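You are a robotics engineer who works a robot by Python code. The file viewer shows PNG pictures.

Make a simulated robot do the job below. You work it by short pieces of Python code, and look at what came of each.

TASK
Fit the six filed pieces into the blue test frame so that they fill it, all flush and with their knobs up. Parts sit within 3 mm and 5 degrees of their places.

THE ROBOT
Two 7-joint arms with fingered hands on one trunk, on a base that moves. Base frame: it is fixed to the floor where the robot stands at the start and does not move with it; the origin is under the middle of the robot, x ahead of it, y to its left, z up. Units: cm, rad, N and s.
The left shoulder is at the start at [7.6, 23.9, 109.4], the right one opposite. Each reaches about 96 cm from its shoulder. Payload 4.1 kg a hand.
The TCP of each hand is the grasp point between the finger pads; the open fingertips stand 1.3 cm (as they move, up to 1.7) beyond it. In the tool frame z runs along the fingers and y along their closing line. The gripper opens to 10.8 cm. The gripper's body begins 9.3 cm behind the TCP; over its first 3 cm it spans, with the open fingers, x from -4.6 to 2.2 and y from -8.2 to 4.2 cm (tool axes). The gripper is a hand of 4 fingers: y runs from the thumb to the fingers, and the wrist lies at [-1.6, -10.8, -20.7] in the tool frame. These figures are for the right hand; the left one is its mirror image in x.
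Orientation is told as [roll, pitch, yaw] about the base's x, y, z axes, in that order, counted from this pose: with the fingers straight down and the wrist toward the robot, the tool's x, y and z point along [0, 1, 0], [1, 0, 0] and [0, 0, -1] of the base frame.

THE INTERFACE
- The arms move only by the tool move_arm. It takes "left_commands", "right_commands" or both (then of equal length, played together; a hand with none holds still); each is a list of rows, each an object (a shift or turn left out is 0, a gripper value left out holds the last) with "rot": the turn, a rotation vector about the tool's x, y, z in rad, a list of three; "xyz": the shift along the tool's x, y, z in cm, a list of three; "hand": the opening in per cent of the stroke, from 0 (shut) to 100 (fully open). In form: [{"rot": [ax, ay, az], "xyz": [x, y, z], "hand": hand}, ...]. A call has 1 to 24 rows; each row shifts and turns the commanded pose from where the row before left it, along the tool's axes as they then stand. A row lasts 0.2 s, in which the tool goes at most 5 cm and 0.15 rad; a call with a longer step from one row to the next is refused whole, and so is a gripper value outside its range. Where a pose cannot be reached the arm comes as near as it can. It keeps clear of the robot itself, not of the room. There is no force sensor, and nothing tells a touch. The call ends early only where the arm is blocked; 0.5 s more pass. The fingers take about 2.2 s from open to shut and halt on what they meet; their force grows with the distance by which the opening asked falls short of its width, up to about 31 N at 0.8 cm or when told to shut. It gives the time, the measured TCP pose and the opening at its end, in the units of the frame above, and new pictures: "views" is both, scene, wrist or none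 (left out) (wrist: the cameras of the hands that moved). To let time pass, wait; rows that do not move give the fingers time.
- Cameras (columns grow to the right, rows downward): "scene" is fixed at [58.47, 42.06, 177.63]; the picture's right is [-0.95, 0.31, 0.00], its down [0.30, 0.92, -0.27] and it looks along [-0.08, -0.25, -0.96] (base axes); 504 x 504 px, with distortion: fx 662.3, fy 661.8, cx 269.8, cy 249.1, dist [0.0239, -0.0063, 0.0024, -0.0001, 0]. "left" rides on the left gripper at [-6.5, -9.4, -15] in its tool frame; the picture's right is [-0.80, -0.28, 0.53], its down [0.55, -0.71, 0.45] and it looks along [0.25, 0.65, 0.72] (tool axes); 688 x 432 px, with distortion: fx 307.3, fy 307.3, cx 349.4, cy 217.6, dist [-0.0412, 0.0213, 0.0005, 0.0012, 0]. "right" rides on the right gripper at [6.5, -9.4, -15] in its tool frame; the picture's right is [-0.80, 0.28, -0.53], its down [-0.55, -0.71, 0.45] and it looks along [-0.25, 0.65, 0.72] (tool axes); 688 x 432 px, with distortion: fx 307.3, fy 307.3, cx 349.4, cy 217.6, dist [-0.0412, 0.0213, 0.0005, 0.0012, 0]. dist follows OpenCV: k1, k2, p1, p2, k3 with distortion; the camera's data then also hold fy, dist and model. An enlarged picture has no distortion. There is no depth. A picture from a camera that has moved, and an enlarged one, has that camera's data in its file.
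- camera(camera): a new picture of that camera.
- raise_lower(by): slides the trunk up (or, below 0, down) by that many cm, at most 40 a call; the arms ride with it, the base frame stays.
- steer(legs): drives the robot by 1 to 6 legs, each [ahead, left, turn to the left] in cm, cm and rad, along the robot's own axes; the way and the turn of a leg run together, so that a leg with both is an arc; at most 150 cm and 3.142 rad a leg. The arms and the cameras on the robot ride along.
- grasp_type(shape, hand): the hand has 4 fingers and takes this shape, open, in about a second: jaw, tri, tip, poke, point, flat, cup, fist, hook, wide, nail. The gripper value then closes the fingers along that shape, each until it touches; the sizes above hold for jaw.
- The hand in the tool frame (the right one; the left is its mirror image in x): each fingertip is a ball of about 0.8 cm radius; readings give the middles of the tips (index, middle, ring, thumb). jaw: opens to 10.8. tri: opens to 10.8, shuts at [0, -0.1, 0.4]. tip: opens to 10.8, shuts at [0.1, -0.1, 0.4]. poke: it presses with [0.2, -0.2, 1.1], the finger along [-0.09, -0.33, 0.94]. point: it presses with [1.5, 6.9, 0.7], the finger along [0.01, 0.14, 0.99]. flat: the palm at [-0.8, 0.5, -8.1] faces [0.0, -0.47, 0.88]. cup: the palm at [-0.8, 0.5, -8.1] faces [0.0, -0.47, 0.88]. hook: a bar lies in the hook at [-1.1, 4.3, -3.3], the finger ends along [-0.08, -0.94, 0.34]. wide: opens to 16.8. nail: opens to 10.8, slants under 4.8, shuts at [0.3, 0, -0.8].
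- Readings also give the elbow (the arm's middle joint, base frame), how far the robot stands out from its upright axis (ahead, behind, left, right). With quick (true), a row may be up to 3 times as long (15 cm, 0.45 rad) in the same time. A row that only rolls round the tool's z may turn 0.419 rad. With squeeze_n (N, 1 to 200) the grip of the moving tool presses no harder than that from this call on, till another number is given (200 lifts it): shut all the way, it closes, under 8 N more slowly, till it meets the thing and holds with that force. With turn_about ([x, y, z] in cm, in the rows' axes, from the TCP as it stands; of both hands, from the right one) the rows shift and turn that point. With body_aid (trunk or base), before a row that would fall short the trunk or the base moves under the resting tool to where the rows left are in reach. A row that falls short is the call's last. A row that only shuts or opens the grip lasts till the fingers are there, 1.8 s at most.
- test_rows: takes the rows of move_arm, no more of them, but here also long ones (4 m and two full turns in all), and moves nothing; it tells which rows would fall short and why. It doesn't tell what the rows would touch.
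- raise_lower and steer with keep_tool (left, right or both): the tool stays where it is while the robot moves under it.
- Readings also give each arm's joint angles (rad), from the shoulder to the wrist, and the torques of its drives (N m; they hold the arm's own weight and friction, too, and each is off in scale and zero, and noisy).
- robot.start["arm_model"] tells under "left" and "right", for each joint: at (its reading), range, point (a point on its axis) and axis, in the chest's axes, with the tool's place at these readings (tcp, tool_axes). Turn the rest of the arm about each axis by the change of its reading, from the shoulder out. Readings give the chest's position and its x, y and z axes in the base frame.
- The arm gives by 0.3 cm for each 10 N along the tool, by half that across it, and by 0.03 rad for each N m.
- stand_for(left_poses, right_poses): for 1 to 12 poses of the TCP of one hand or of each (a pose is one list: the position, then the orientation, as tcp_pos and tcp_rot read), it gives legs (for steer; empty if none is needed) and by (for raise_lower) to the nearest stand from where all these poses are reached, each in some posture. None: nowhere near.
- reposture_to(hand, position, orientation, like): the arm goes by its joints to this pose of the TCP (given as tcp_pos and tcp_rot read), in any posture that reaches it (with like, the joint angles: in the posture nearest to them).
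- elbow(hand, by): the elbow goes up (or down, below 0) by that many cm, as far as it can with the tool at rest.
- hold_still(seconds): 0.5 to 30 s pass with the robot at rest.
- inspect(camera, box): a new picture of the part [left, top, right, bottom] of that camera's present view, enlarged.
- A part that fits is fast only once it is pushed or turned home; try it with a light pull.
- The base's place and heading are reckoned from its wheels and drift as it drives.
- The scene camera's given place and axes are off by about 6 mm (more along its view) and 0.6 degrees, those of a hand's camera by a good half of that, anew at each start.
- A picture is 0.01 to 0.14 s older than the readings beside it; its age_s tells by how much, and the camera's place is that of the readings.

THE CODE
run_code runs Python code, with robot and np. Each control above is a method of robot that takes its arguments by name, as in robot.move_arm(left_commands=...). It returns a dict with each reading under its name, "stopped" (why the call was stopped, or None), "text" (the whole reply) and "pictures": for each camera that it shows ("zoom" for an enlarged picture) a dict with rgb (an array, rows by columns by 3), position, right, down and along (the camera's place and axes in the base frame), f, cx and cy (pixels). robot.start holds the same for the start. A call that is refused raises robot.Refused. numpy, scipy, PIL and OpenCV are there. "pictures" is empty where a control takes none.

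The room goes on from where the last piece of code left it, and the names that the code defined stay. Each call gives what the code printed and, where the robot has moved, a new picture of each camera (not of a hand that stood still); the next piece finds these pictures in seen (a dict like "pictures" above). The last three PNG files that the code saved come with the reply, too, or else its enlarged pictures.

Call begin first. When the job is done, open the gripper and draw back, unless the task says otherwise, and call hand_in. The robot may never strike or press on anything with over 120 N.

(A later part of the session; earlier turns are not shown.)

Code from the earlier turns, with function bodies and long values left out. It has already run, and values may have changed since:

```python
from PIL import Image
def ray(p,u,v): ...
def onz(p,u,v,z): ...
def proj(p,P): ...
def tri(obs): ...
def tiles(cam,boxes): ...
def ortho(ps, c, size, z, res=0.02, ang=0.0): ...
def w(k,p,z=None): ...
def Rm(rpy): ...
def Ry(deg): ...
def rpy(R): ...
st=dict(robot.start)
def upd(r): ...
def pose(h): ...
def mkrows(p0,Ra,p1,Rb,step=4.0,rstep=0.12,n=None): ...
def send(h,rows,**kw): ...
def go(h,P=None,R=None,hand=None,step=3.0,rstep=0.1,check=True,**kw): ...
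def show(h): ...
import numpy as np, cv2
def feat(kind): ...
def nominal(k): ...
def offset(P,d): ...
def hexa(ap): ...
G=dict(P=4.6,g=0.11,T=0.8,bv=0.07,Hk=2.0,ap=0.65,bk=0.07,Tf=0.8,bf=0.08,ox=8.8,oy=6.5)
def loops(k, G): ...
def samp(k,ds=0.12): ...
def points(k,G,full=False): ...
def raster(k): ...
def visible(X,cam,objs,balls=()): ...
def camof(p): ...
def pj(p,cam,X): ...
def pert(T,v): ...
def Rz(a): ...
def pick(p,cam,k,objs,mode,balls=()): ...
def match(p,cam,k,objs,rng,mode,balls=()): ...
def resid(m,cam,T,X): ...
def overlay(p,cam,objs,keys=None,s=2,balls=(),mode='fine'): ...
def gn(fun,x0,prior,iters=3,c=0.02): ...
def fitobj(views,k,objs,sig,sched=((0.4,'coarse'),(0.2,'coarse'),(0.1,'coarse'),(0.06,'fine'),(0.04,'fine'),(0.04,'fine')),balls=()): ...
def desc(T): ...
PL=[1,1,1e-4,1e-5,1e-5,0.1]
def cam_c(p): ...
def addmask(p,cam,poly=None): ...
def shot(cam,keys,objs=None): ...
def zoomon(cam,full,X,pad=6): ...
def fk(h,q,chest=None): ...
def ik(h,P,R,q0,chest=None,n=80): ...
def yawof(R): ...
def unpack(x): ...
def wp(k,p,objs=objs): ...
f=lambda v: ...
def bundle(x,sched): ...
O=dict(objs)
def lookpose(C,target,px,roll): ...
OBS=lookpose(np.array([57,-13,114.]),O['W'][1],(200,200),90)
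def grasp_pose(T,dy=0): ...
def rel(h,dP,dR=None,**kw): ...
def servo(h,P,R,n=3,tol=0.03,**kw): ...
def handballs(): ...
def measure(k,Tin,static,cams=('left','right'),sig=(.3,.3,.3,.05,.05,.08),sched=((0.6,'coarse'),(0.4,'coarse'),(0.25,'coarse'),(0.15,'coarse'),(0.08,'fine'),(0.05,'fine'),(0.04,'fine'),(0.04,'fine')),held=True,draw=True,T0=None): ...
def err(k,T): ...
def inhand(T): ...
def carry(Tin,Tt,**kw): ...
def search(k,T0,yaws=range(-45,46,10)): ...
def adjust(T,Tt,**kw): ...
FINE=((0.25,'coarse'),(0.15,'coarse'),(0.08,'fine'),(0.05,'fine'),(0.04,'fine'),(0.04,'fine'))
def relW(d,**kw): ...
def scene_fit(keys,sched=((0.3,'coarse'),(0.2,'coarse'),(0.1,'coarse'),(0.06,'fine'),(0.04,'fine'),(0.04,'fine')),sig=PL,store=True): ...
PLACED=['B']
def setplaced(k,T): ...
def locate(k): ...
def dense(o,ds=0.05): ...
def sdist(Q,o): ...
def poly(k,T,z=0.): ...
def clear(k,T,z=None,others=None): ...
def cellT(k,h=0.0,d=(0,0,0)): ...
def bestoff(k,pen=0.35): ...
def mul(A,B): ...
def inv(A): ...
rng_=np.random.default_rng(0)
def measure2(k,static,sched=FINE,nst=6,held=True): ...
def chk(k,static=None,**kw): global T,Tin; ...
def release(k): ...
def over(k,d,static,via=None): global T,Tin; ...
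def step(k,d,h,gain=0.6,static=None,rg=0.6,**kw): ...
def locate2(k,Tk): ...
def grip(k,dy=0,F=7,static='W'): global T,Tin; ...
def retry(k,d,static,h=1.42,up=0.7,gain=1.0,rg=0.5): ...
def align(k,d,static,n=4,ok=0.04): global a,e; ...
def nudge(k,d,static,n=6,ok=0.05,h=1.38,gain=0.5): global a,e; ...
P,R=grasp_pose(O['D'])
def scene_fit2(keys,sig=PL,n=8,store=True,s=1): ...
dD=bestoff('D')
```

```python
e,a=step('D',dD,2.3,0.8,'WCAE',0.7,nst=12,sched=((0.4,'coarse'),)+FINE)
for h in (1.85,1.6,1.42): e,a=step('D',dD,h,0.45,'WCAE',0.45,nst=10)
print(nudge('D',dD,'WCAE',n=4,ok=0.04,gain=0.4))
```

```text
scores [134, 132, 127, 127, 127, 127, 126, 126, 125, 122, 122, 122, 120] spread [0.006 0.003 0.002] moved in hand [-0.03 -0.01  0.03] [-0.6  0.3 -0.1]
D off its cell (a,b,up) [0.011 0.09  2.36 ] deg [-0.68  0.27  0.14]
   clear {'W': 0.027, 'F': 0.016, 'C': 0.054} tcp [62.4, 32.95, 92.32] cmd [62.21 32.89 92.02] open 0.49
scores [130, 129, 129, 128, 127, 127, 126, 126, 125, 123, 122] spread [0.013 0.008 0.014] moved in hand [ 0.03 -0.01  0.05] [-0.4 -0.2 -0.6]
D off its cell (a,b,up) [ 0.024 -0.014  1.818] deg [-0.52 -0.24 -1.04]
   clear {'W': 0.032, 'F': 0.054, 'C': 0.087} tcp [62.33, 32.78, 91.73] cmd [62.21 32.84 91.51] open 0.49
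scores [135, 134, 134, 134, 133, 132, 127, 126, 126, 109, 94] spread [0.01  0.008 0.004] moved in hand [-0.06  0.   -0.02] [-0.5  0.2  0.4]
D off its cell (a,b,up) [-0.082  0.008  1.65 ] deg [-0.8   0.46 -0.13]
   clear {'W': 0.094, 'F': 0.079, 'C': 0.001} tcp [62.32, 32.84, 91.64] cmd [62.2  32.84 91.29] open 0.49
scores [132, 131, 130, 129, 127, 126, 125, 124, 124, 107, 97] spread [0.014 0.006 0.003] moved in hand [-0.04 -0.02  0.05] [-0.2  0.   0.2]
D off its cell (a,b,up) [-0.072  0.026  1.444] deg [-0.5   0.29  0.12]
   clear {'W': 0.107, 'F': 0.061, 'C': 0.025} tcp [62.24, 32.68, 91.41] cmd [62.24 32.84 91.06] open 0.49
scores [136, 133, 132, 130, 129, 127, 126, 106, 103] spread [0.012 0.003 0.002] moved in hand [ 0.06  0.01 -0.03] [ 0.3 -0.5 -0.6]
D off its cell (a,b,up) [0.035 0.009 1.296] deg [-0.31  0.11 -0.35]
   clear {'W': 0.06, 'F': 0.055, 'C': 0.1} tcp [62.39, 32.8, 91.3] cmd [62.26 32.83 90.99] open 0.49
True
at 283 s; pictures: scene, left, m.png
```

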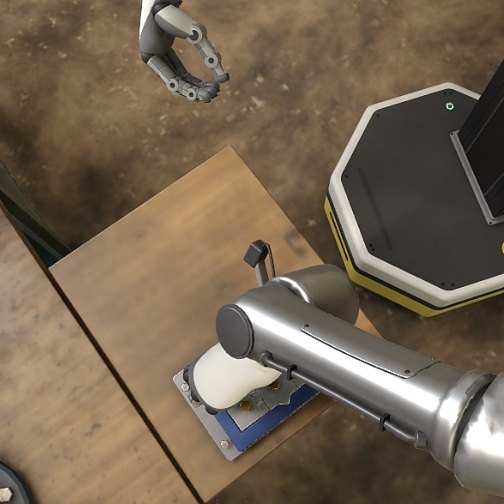

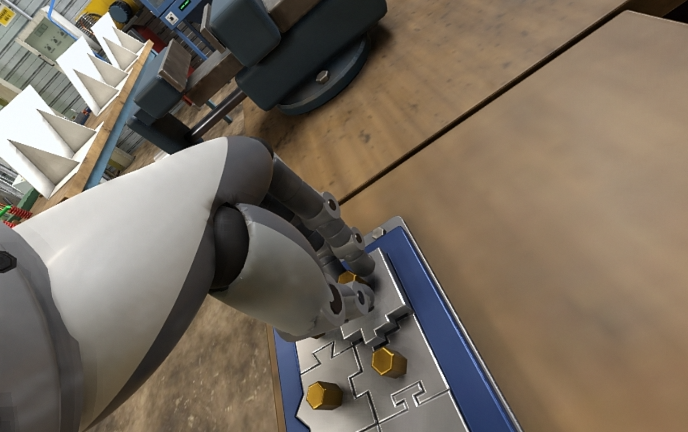

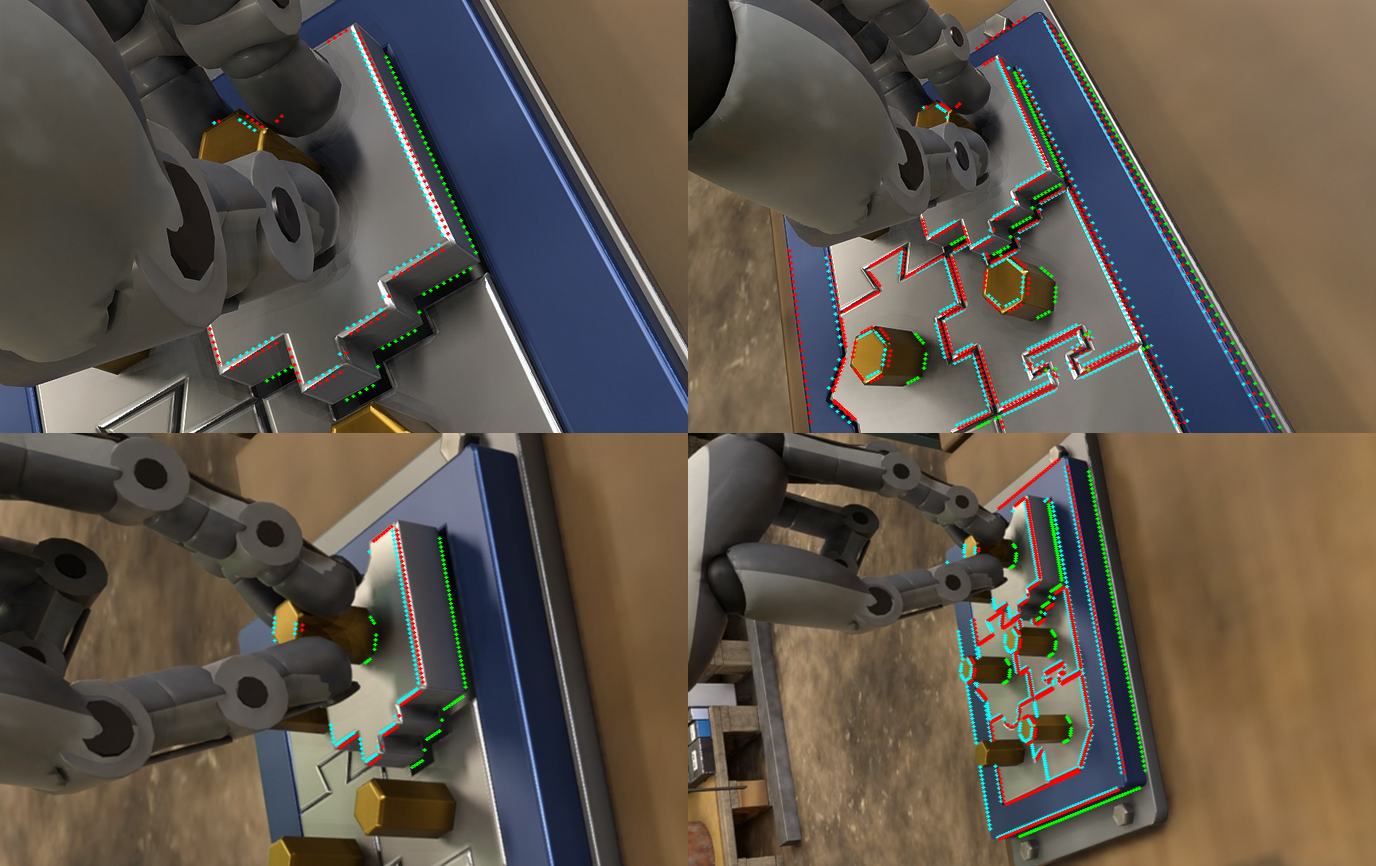

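```python
relW([-0.01,0,-0.38],step=0.13);e,a=chk('D','WCAE',nst=8)
if abs(a).max()<2 and e[2]<1.08:
    e,a=step('D',dD,0.35,0.3,'WCAE',0.3)
    if abs(a).max()<2.5 and e[2]<0.55:
        relW([-0.3*e[0],-0.3*e[1],-e[2]-0.04],step=0.15);e,a=chk('D','WCAE')
```

```text
scores [130, 129, 128, 127, 124, 124, 122, 111, 109] spread [0.01  0.004 0.004] moved in hand [-0.   -0.04  0.01] [-0.5  0.9  1.3]
D off its cell (a,b,up) [-0.007  0.069  0.893] deg [-0.93  0.98  0.97]
   clear {'W': 0.027, 'F': 0.01, 'C': 0.053} tcp [62.32, 32.86, 90.85] cmd [62.25 32.83 90.61] open 0.49
scores [128, 124, 123, 123, 122, 122, 98] spread [0.016 0.007 0.002] moved in hand [ 0.01  0.07 -0.14] [ 0.1  0.1 -0.8]
D off its cell (a,b,up) [-0.015  0.025  0.356] deg [-0.44  0.77  0.08]
   clear {'W': 0.098, 'F': 0.078, 'C': 0.07} tcp [62.36, 32.72, 90.33] cmd [62.25 32.8  90.07] open 0.49
scores [127, 127, 120, 113, 113, 109, 90] spread [0.007 0.012 0.004] moved in hand [ 0.03 -0.    0.07] [ 1.4 -1.3 -0.2]
D off its cell (a,b,up) [-0.001  0.114 -0.104] deg [ 0.93 -0.47  0.05]
   clear {'W': -0.027, 'F': -0.04, 'C': -0.01} tcp [62.34, 32.73, 89.92] cmd [62.26 32.8  89.67] open 0.49
at 289 s; pictures: scene, left, m.png
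```

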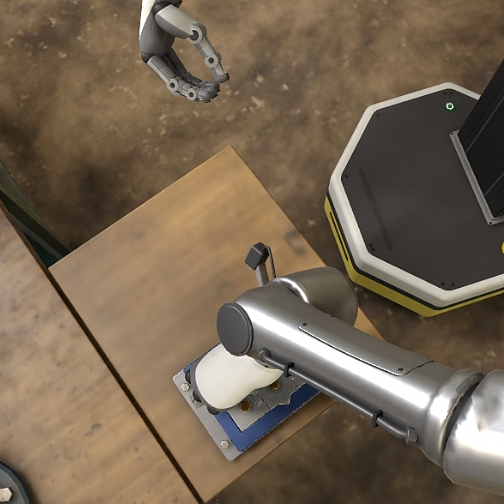

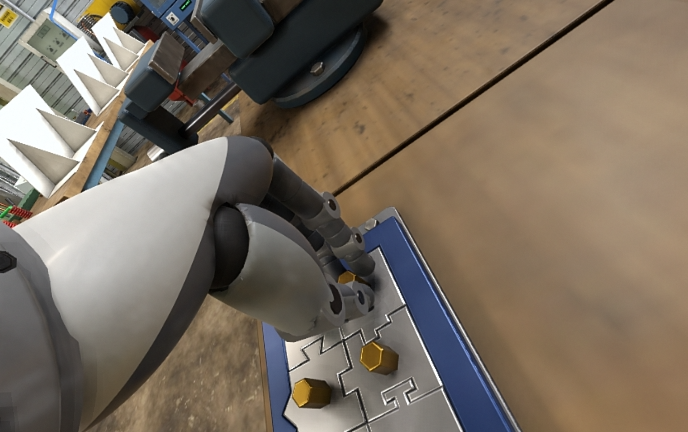

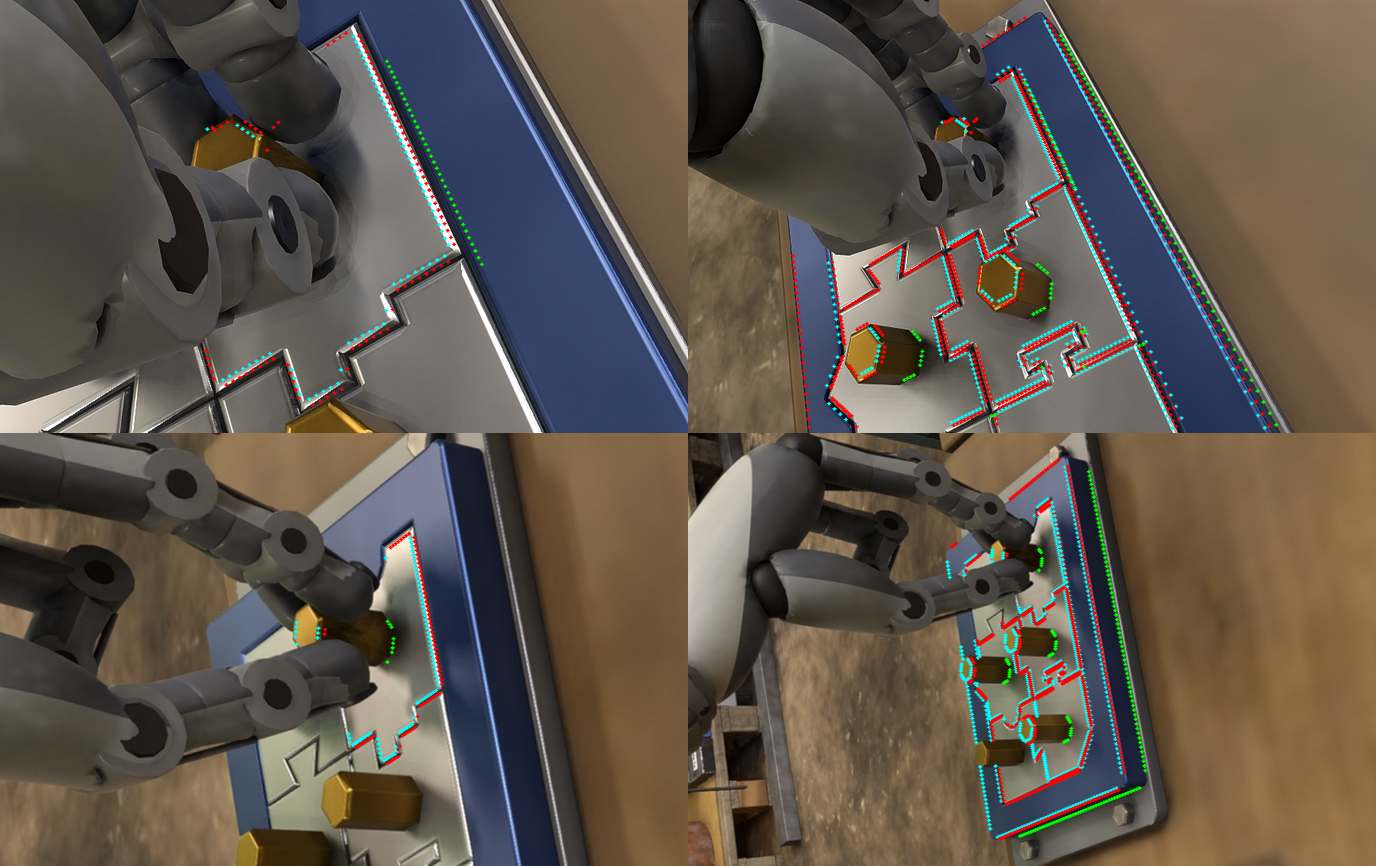

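```python
T=cellT('D',0,(0,0.04,0));release('D')
go('left',(50,20,104),Ry(35));upd(robot.hold_still(seconds=1.5))
scene_fit2('BAFECD')
z=robot.inspect(camera='scene',box=[190,300,340,450])['pictures']['zoom'];Image.fromarray(z['rgb']).resize((1008,1008),Image.LANCZOS).save('top.png')
fr=addmask(robot.camera(camera='right')['pictures']['right'],'right');zr=zoomon('right',fr,points('W',G)@O['W'][0].T+O['W'][1],pad=4)
z1=tiles('right',[[160,130,275,202],[160,185,275,257]])
Image.fromarray(np.rot90(np.vstack([z1[0]['rgb'],z1[1]['rgb']]),-1)).resize((1728,1376),Image.LANCZOS).save('side.png')
```

```text
[180, 180, 149, 143, 141, 140, 136, 104] B off its cell (a,b,up) [-0.012  0.003 -0.   ] deg [-0.   -0.    0.62]
[171, 171, 170, 150, 145, 135, 124, 123] A off its cell (a,b,up) [-0.     0.061 -0.   ] deg [-0.   -0.    0.01]
[194, 194, 181, 180, 162, 160, 154, 148] F off its cell (a,b,up) [ 0.001  0.03  -0.   ] deg [-0.    0.   -0.07]
[179, 169, 169, 154, 134, 127, 121, 95] E off its cell (a,b,up) [0.018 0.024 0.   ] deg [-0.  -0.   0.3]
[185, 185, 185, 184, 149, 147, 127, 127] C off its cell (a,b,up) [ 0.     0.002 -0.   ] deg [-0.   -0.    0.38]
[166, 166, 139, 139, 130, 116, 114, 91] D off its cell (a,b,up) [0.016 0.046 0.   ] deg [-0.   -0.   -0.14]
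at 297 s; pictures: scene, left, s.png, top.png, side.png
```

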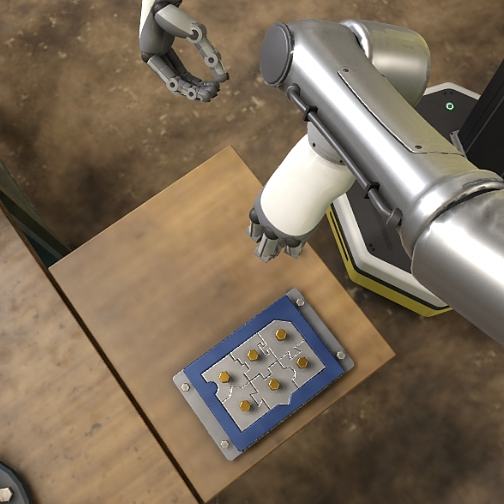

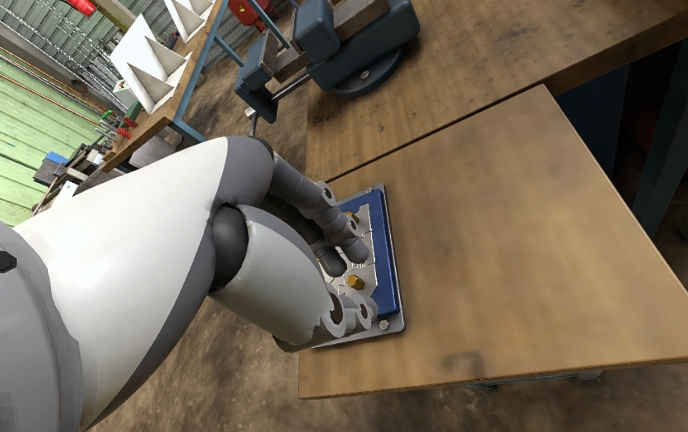

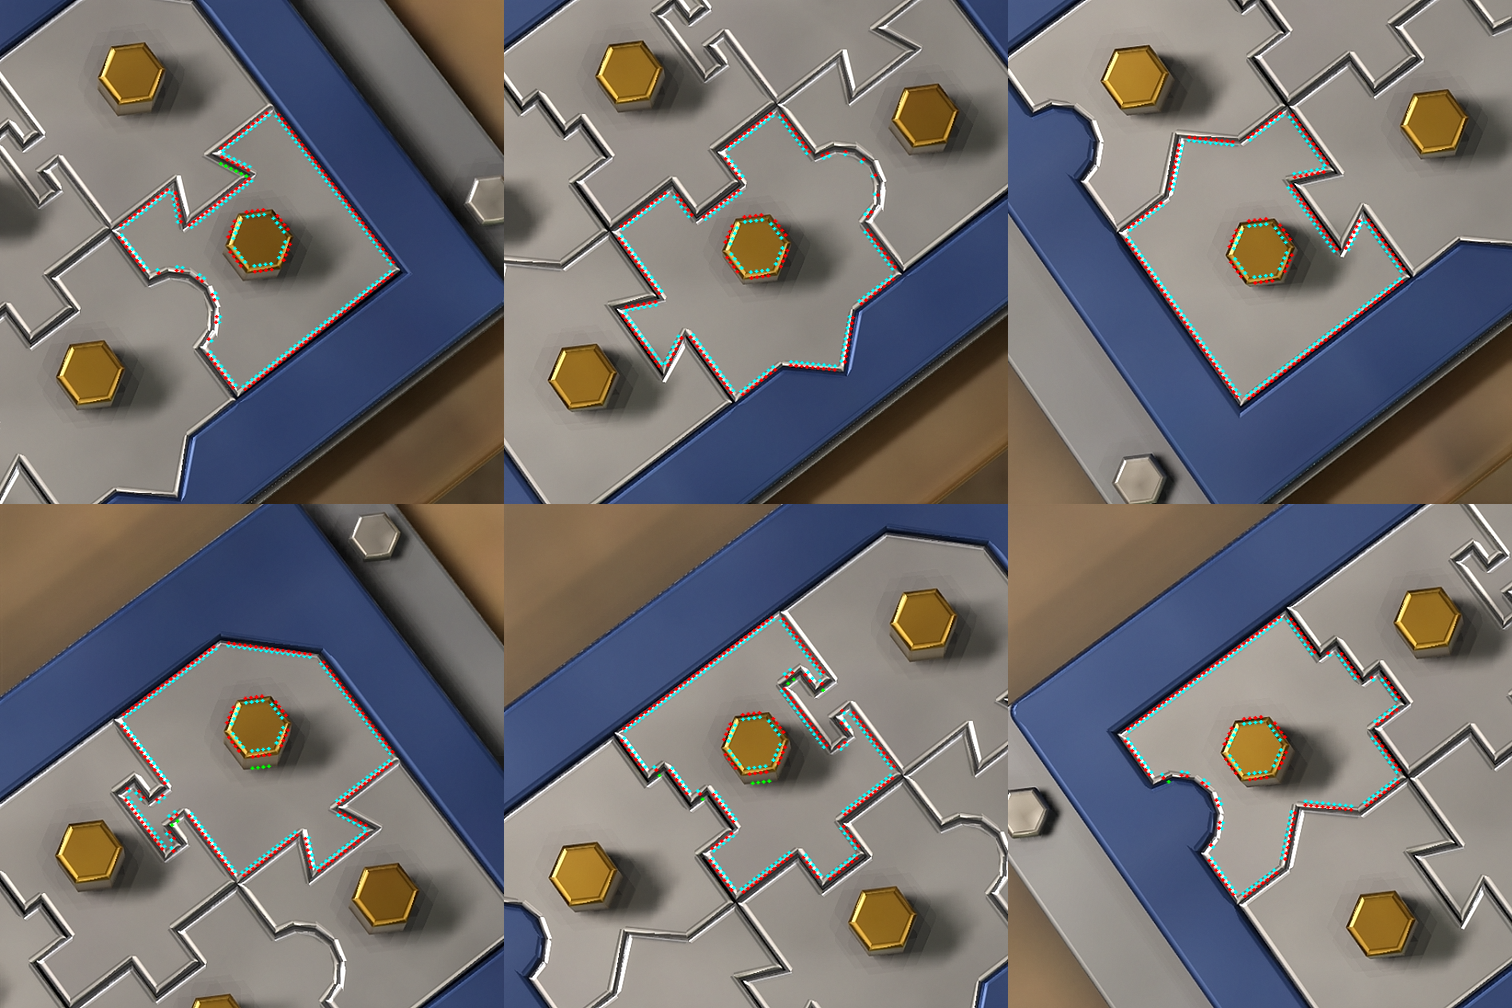

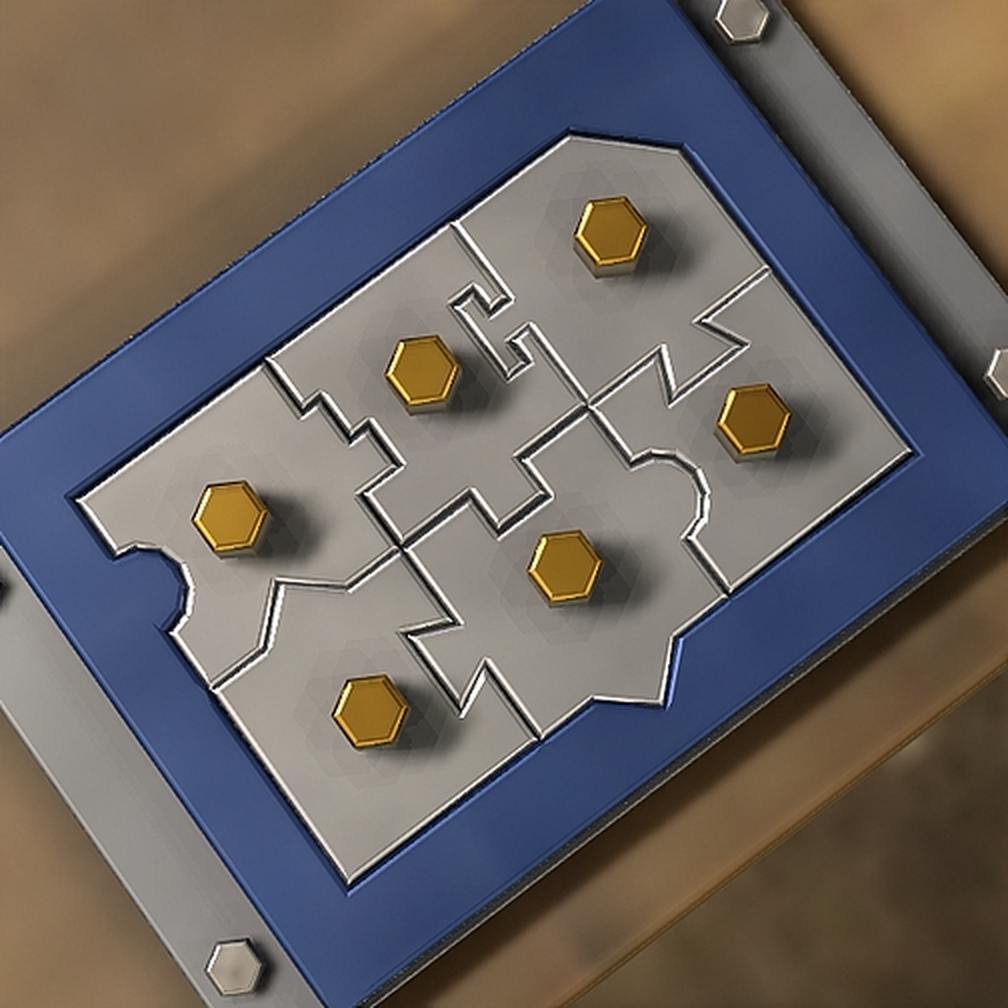

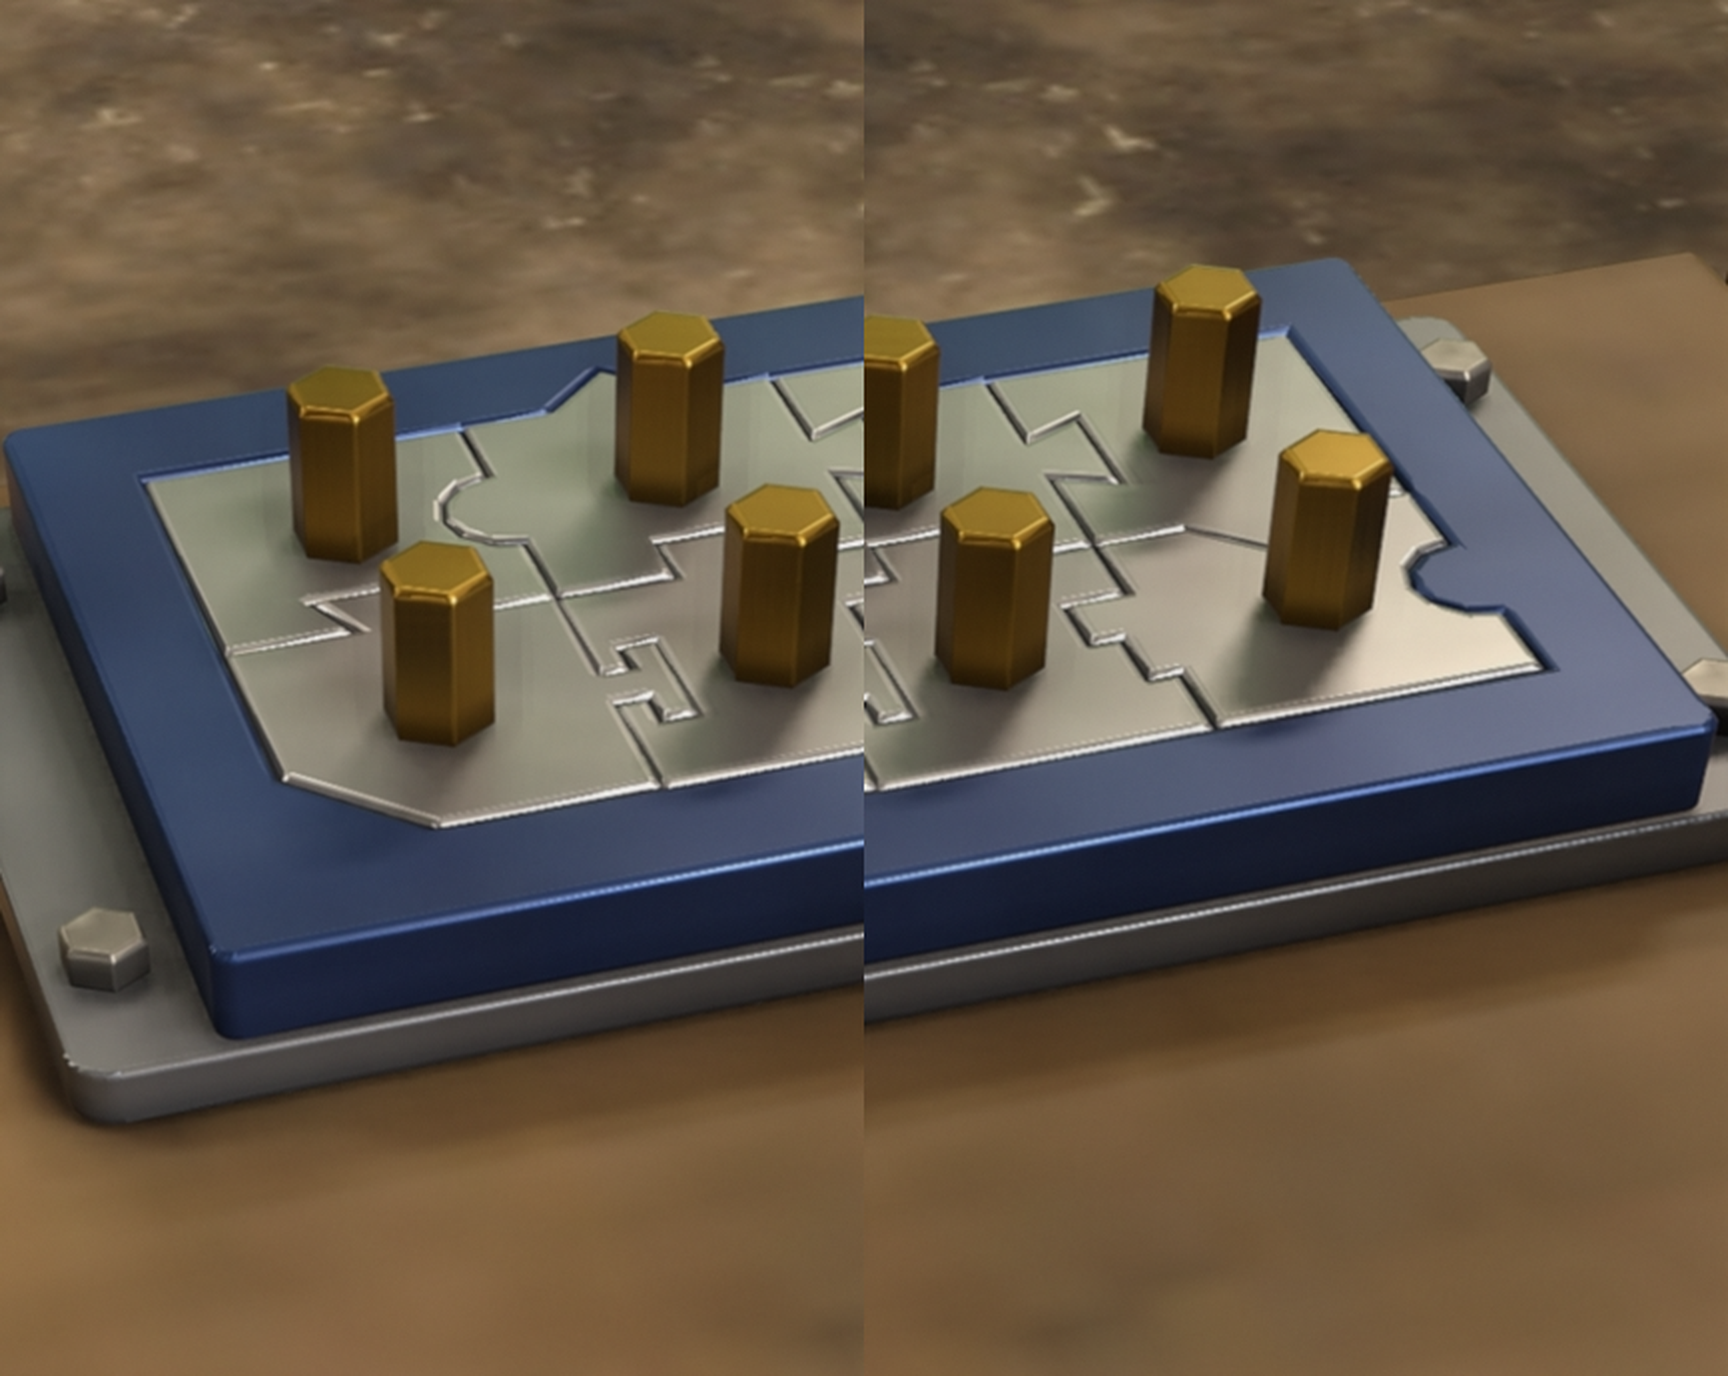

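```python
go('right',OBS[0]+[-4,-10,6],OBS[1]);send('right',[{'hand':100}])
go('left',(45,21,112),Ry(35));send('left',[{'hand':100}]);upd(robot.hold_still(seconds=2));show('left');show('right')
z=robot.inspect(camera='scene',box=[170,280,360,470])
```

```text
left t 306.1 [44.97, 20.91, 112.27] [ 0.29 -0.06 34.78] open 10.53 cmd [ 45.  21. 112.] [ 0.  0. 35.]
right t 306.1 [48.24, -12.66, 105.21] [67.72 44.92 14.5 ] open 10.57 cmd [ 48.58 -12.36 105.07] [67.63 45.16 14.18]
at 306 s; pictures: scene, right, left, 1356_zoom.png
```

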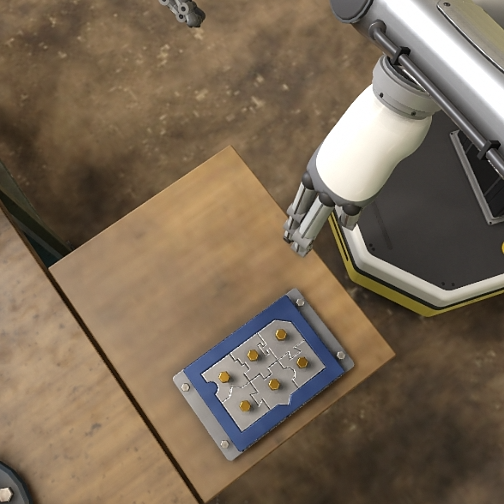

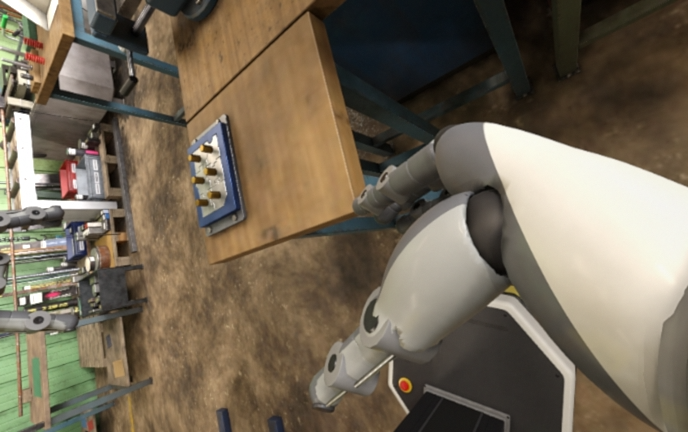

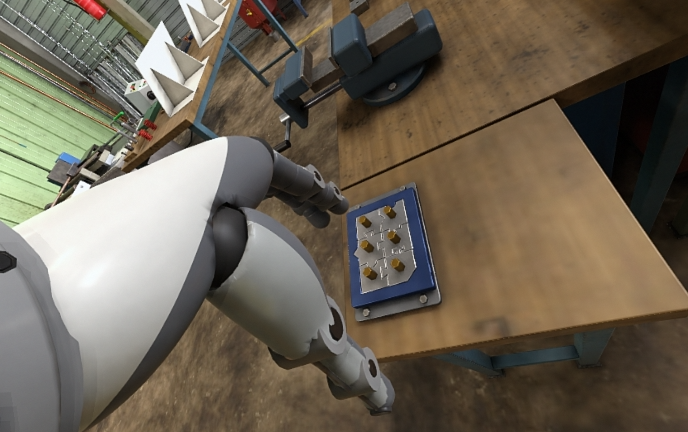

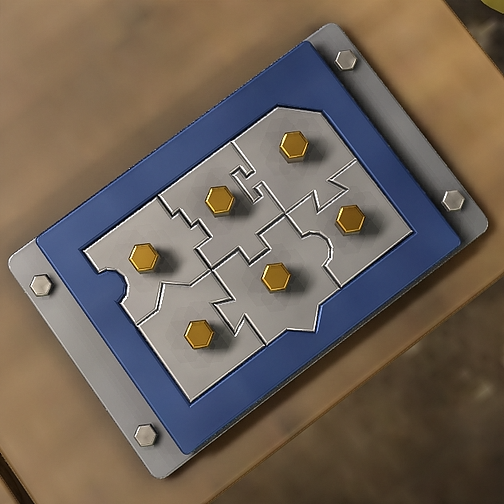

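Request:
hand_in()

```text
Handed in.
```

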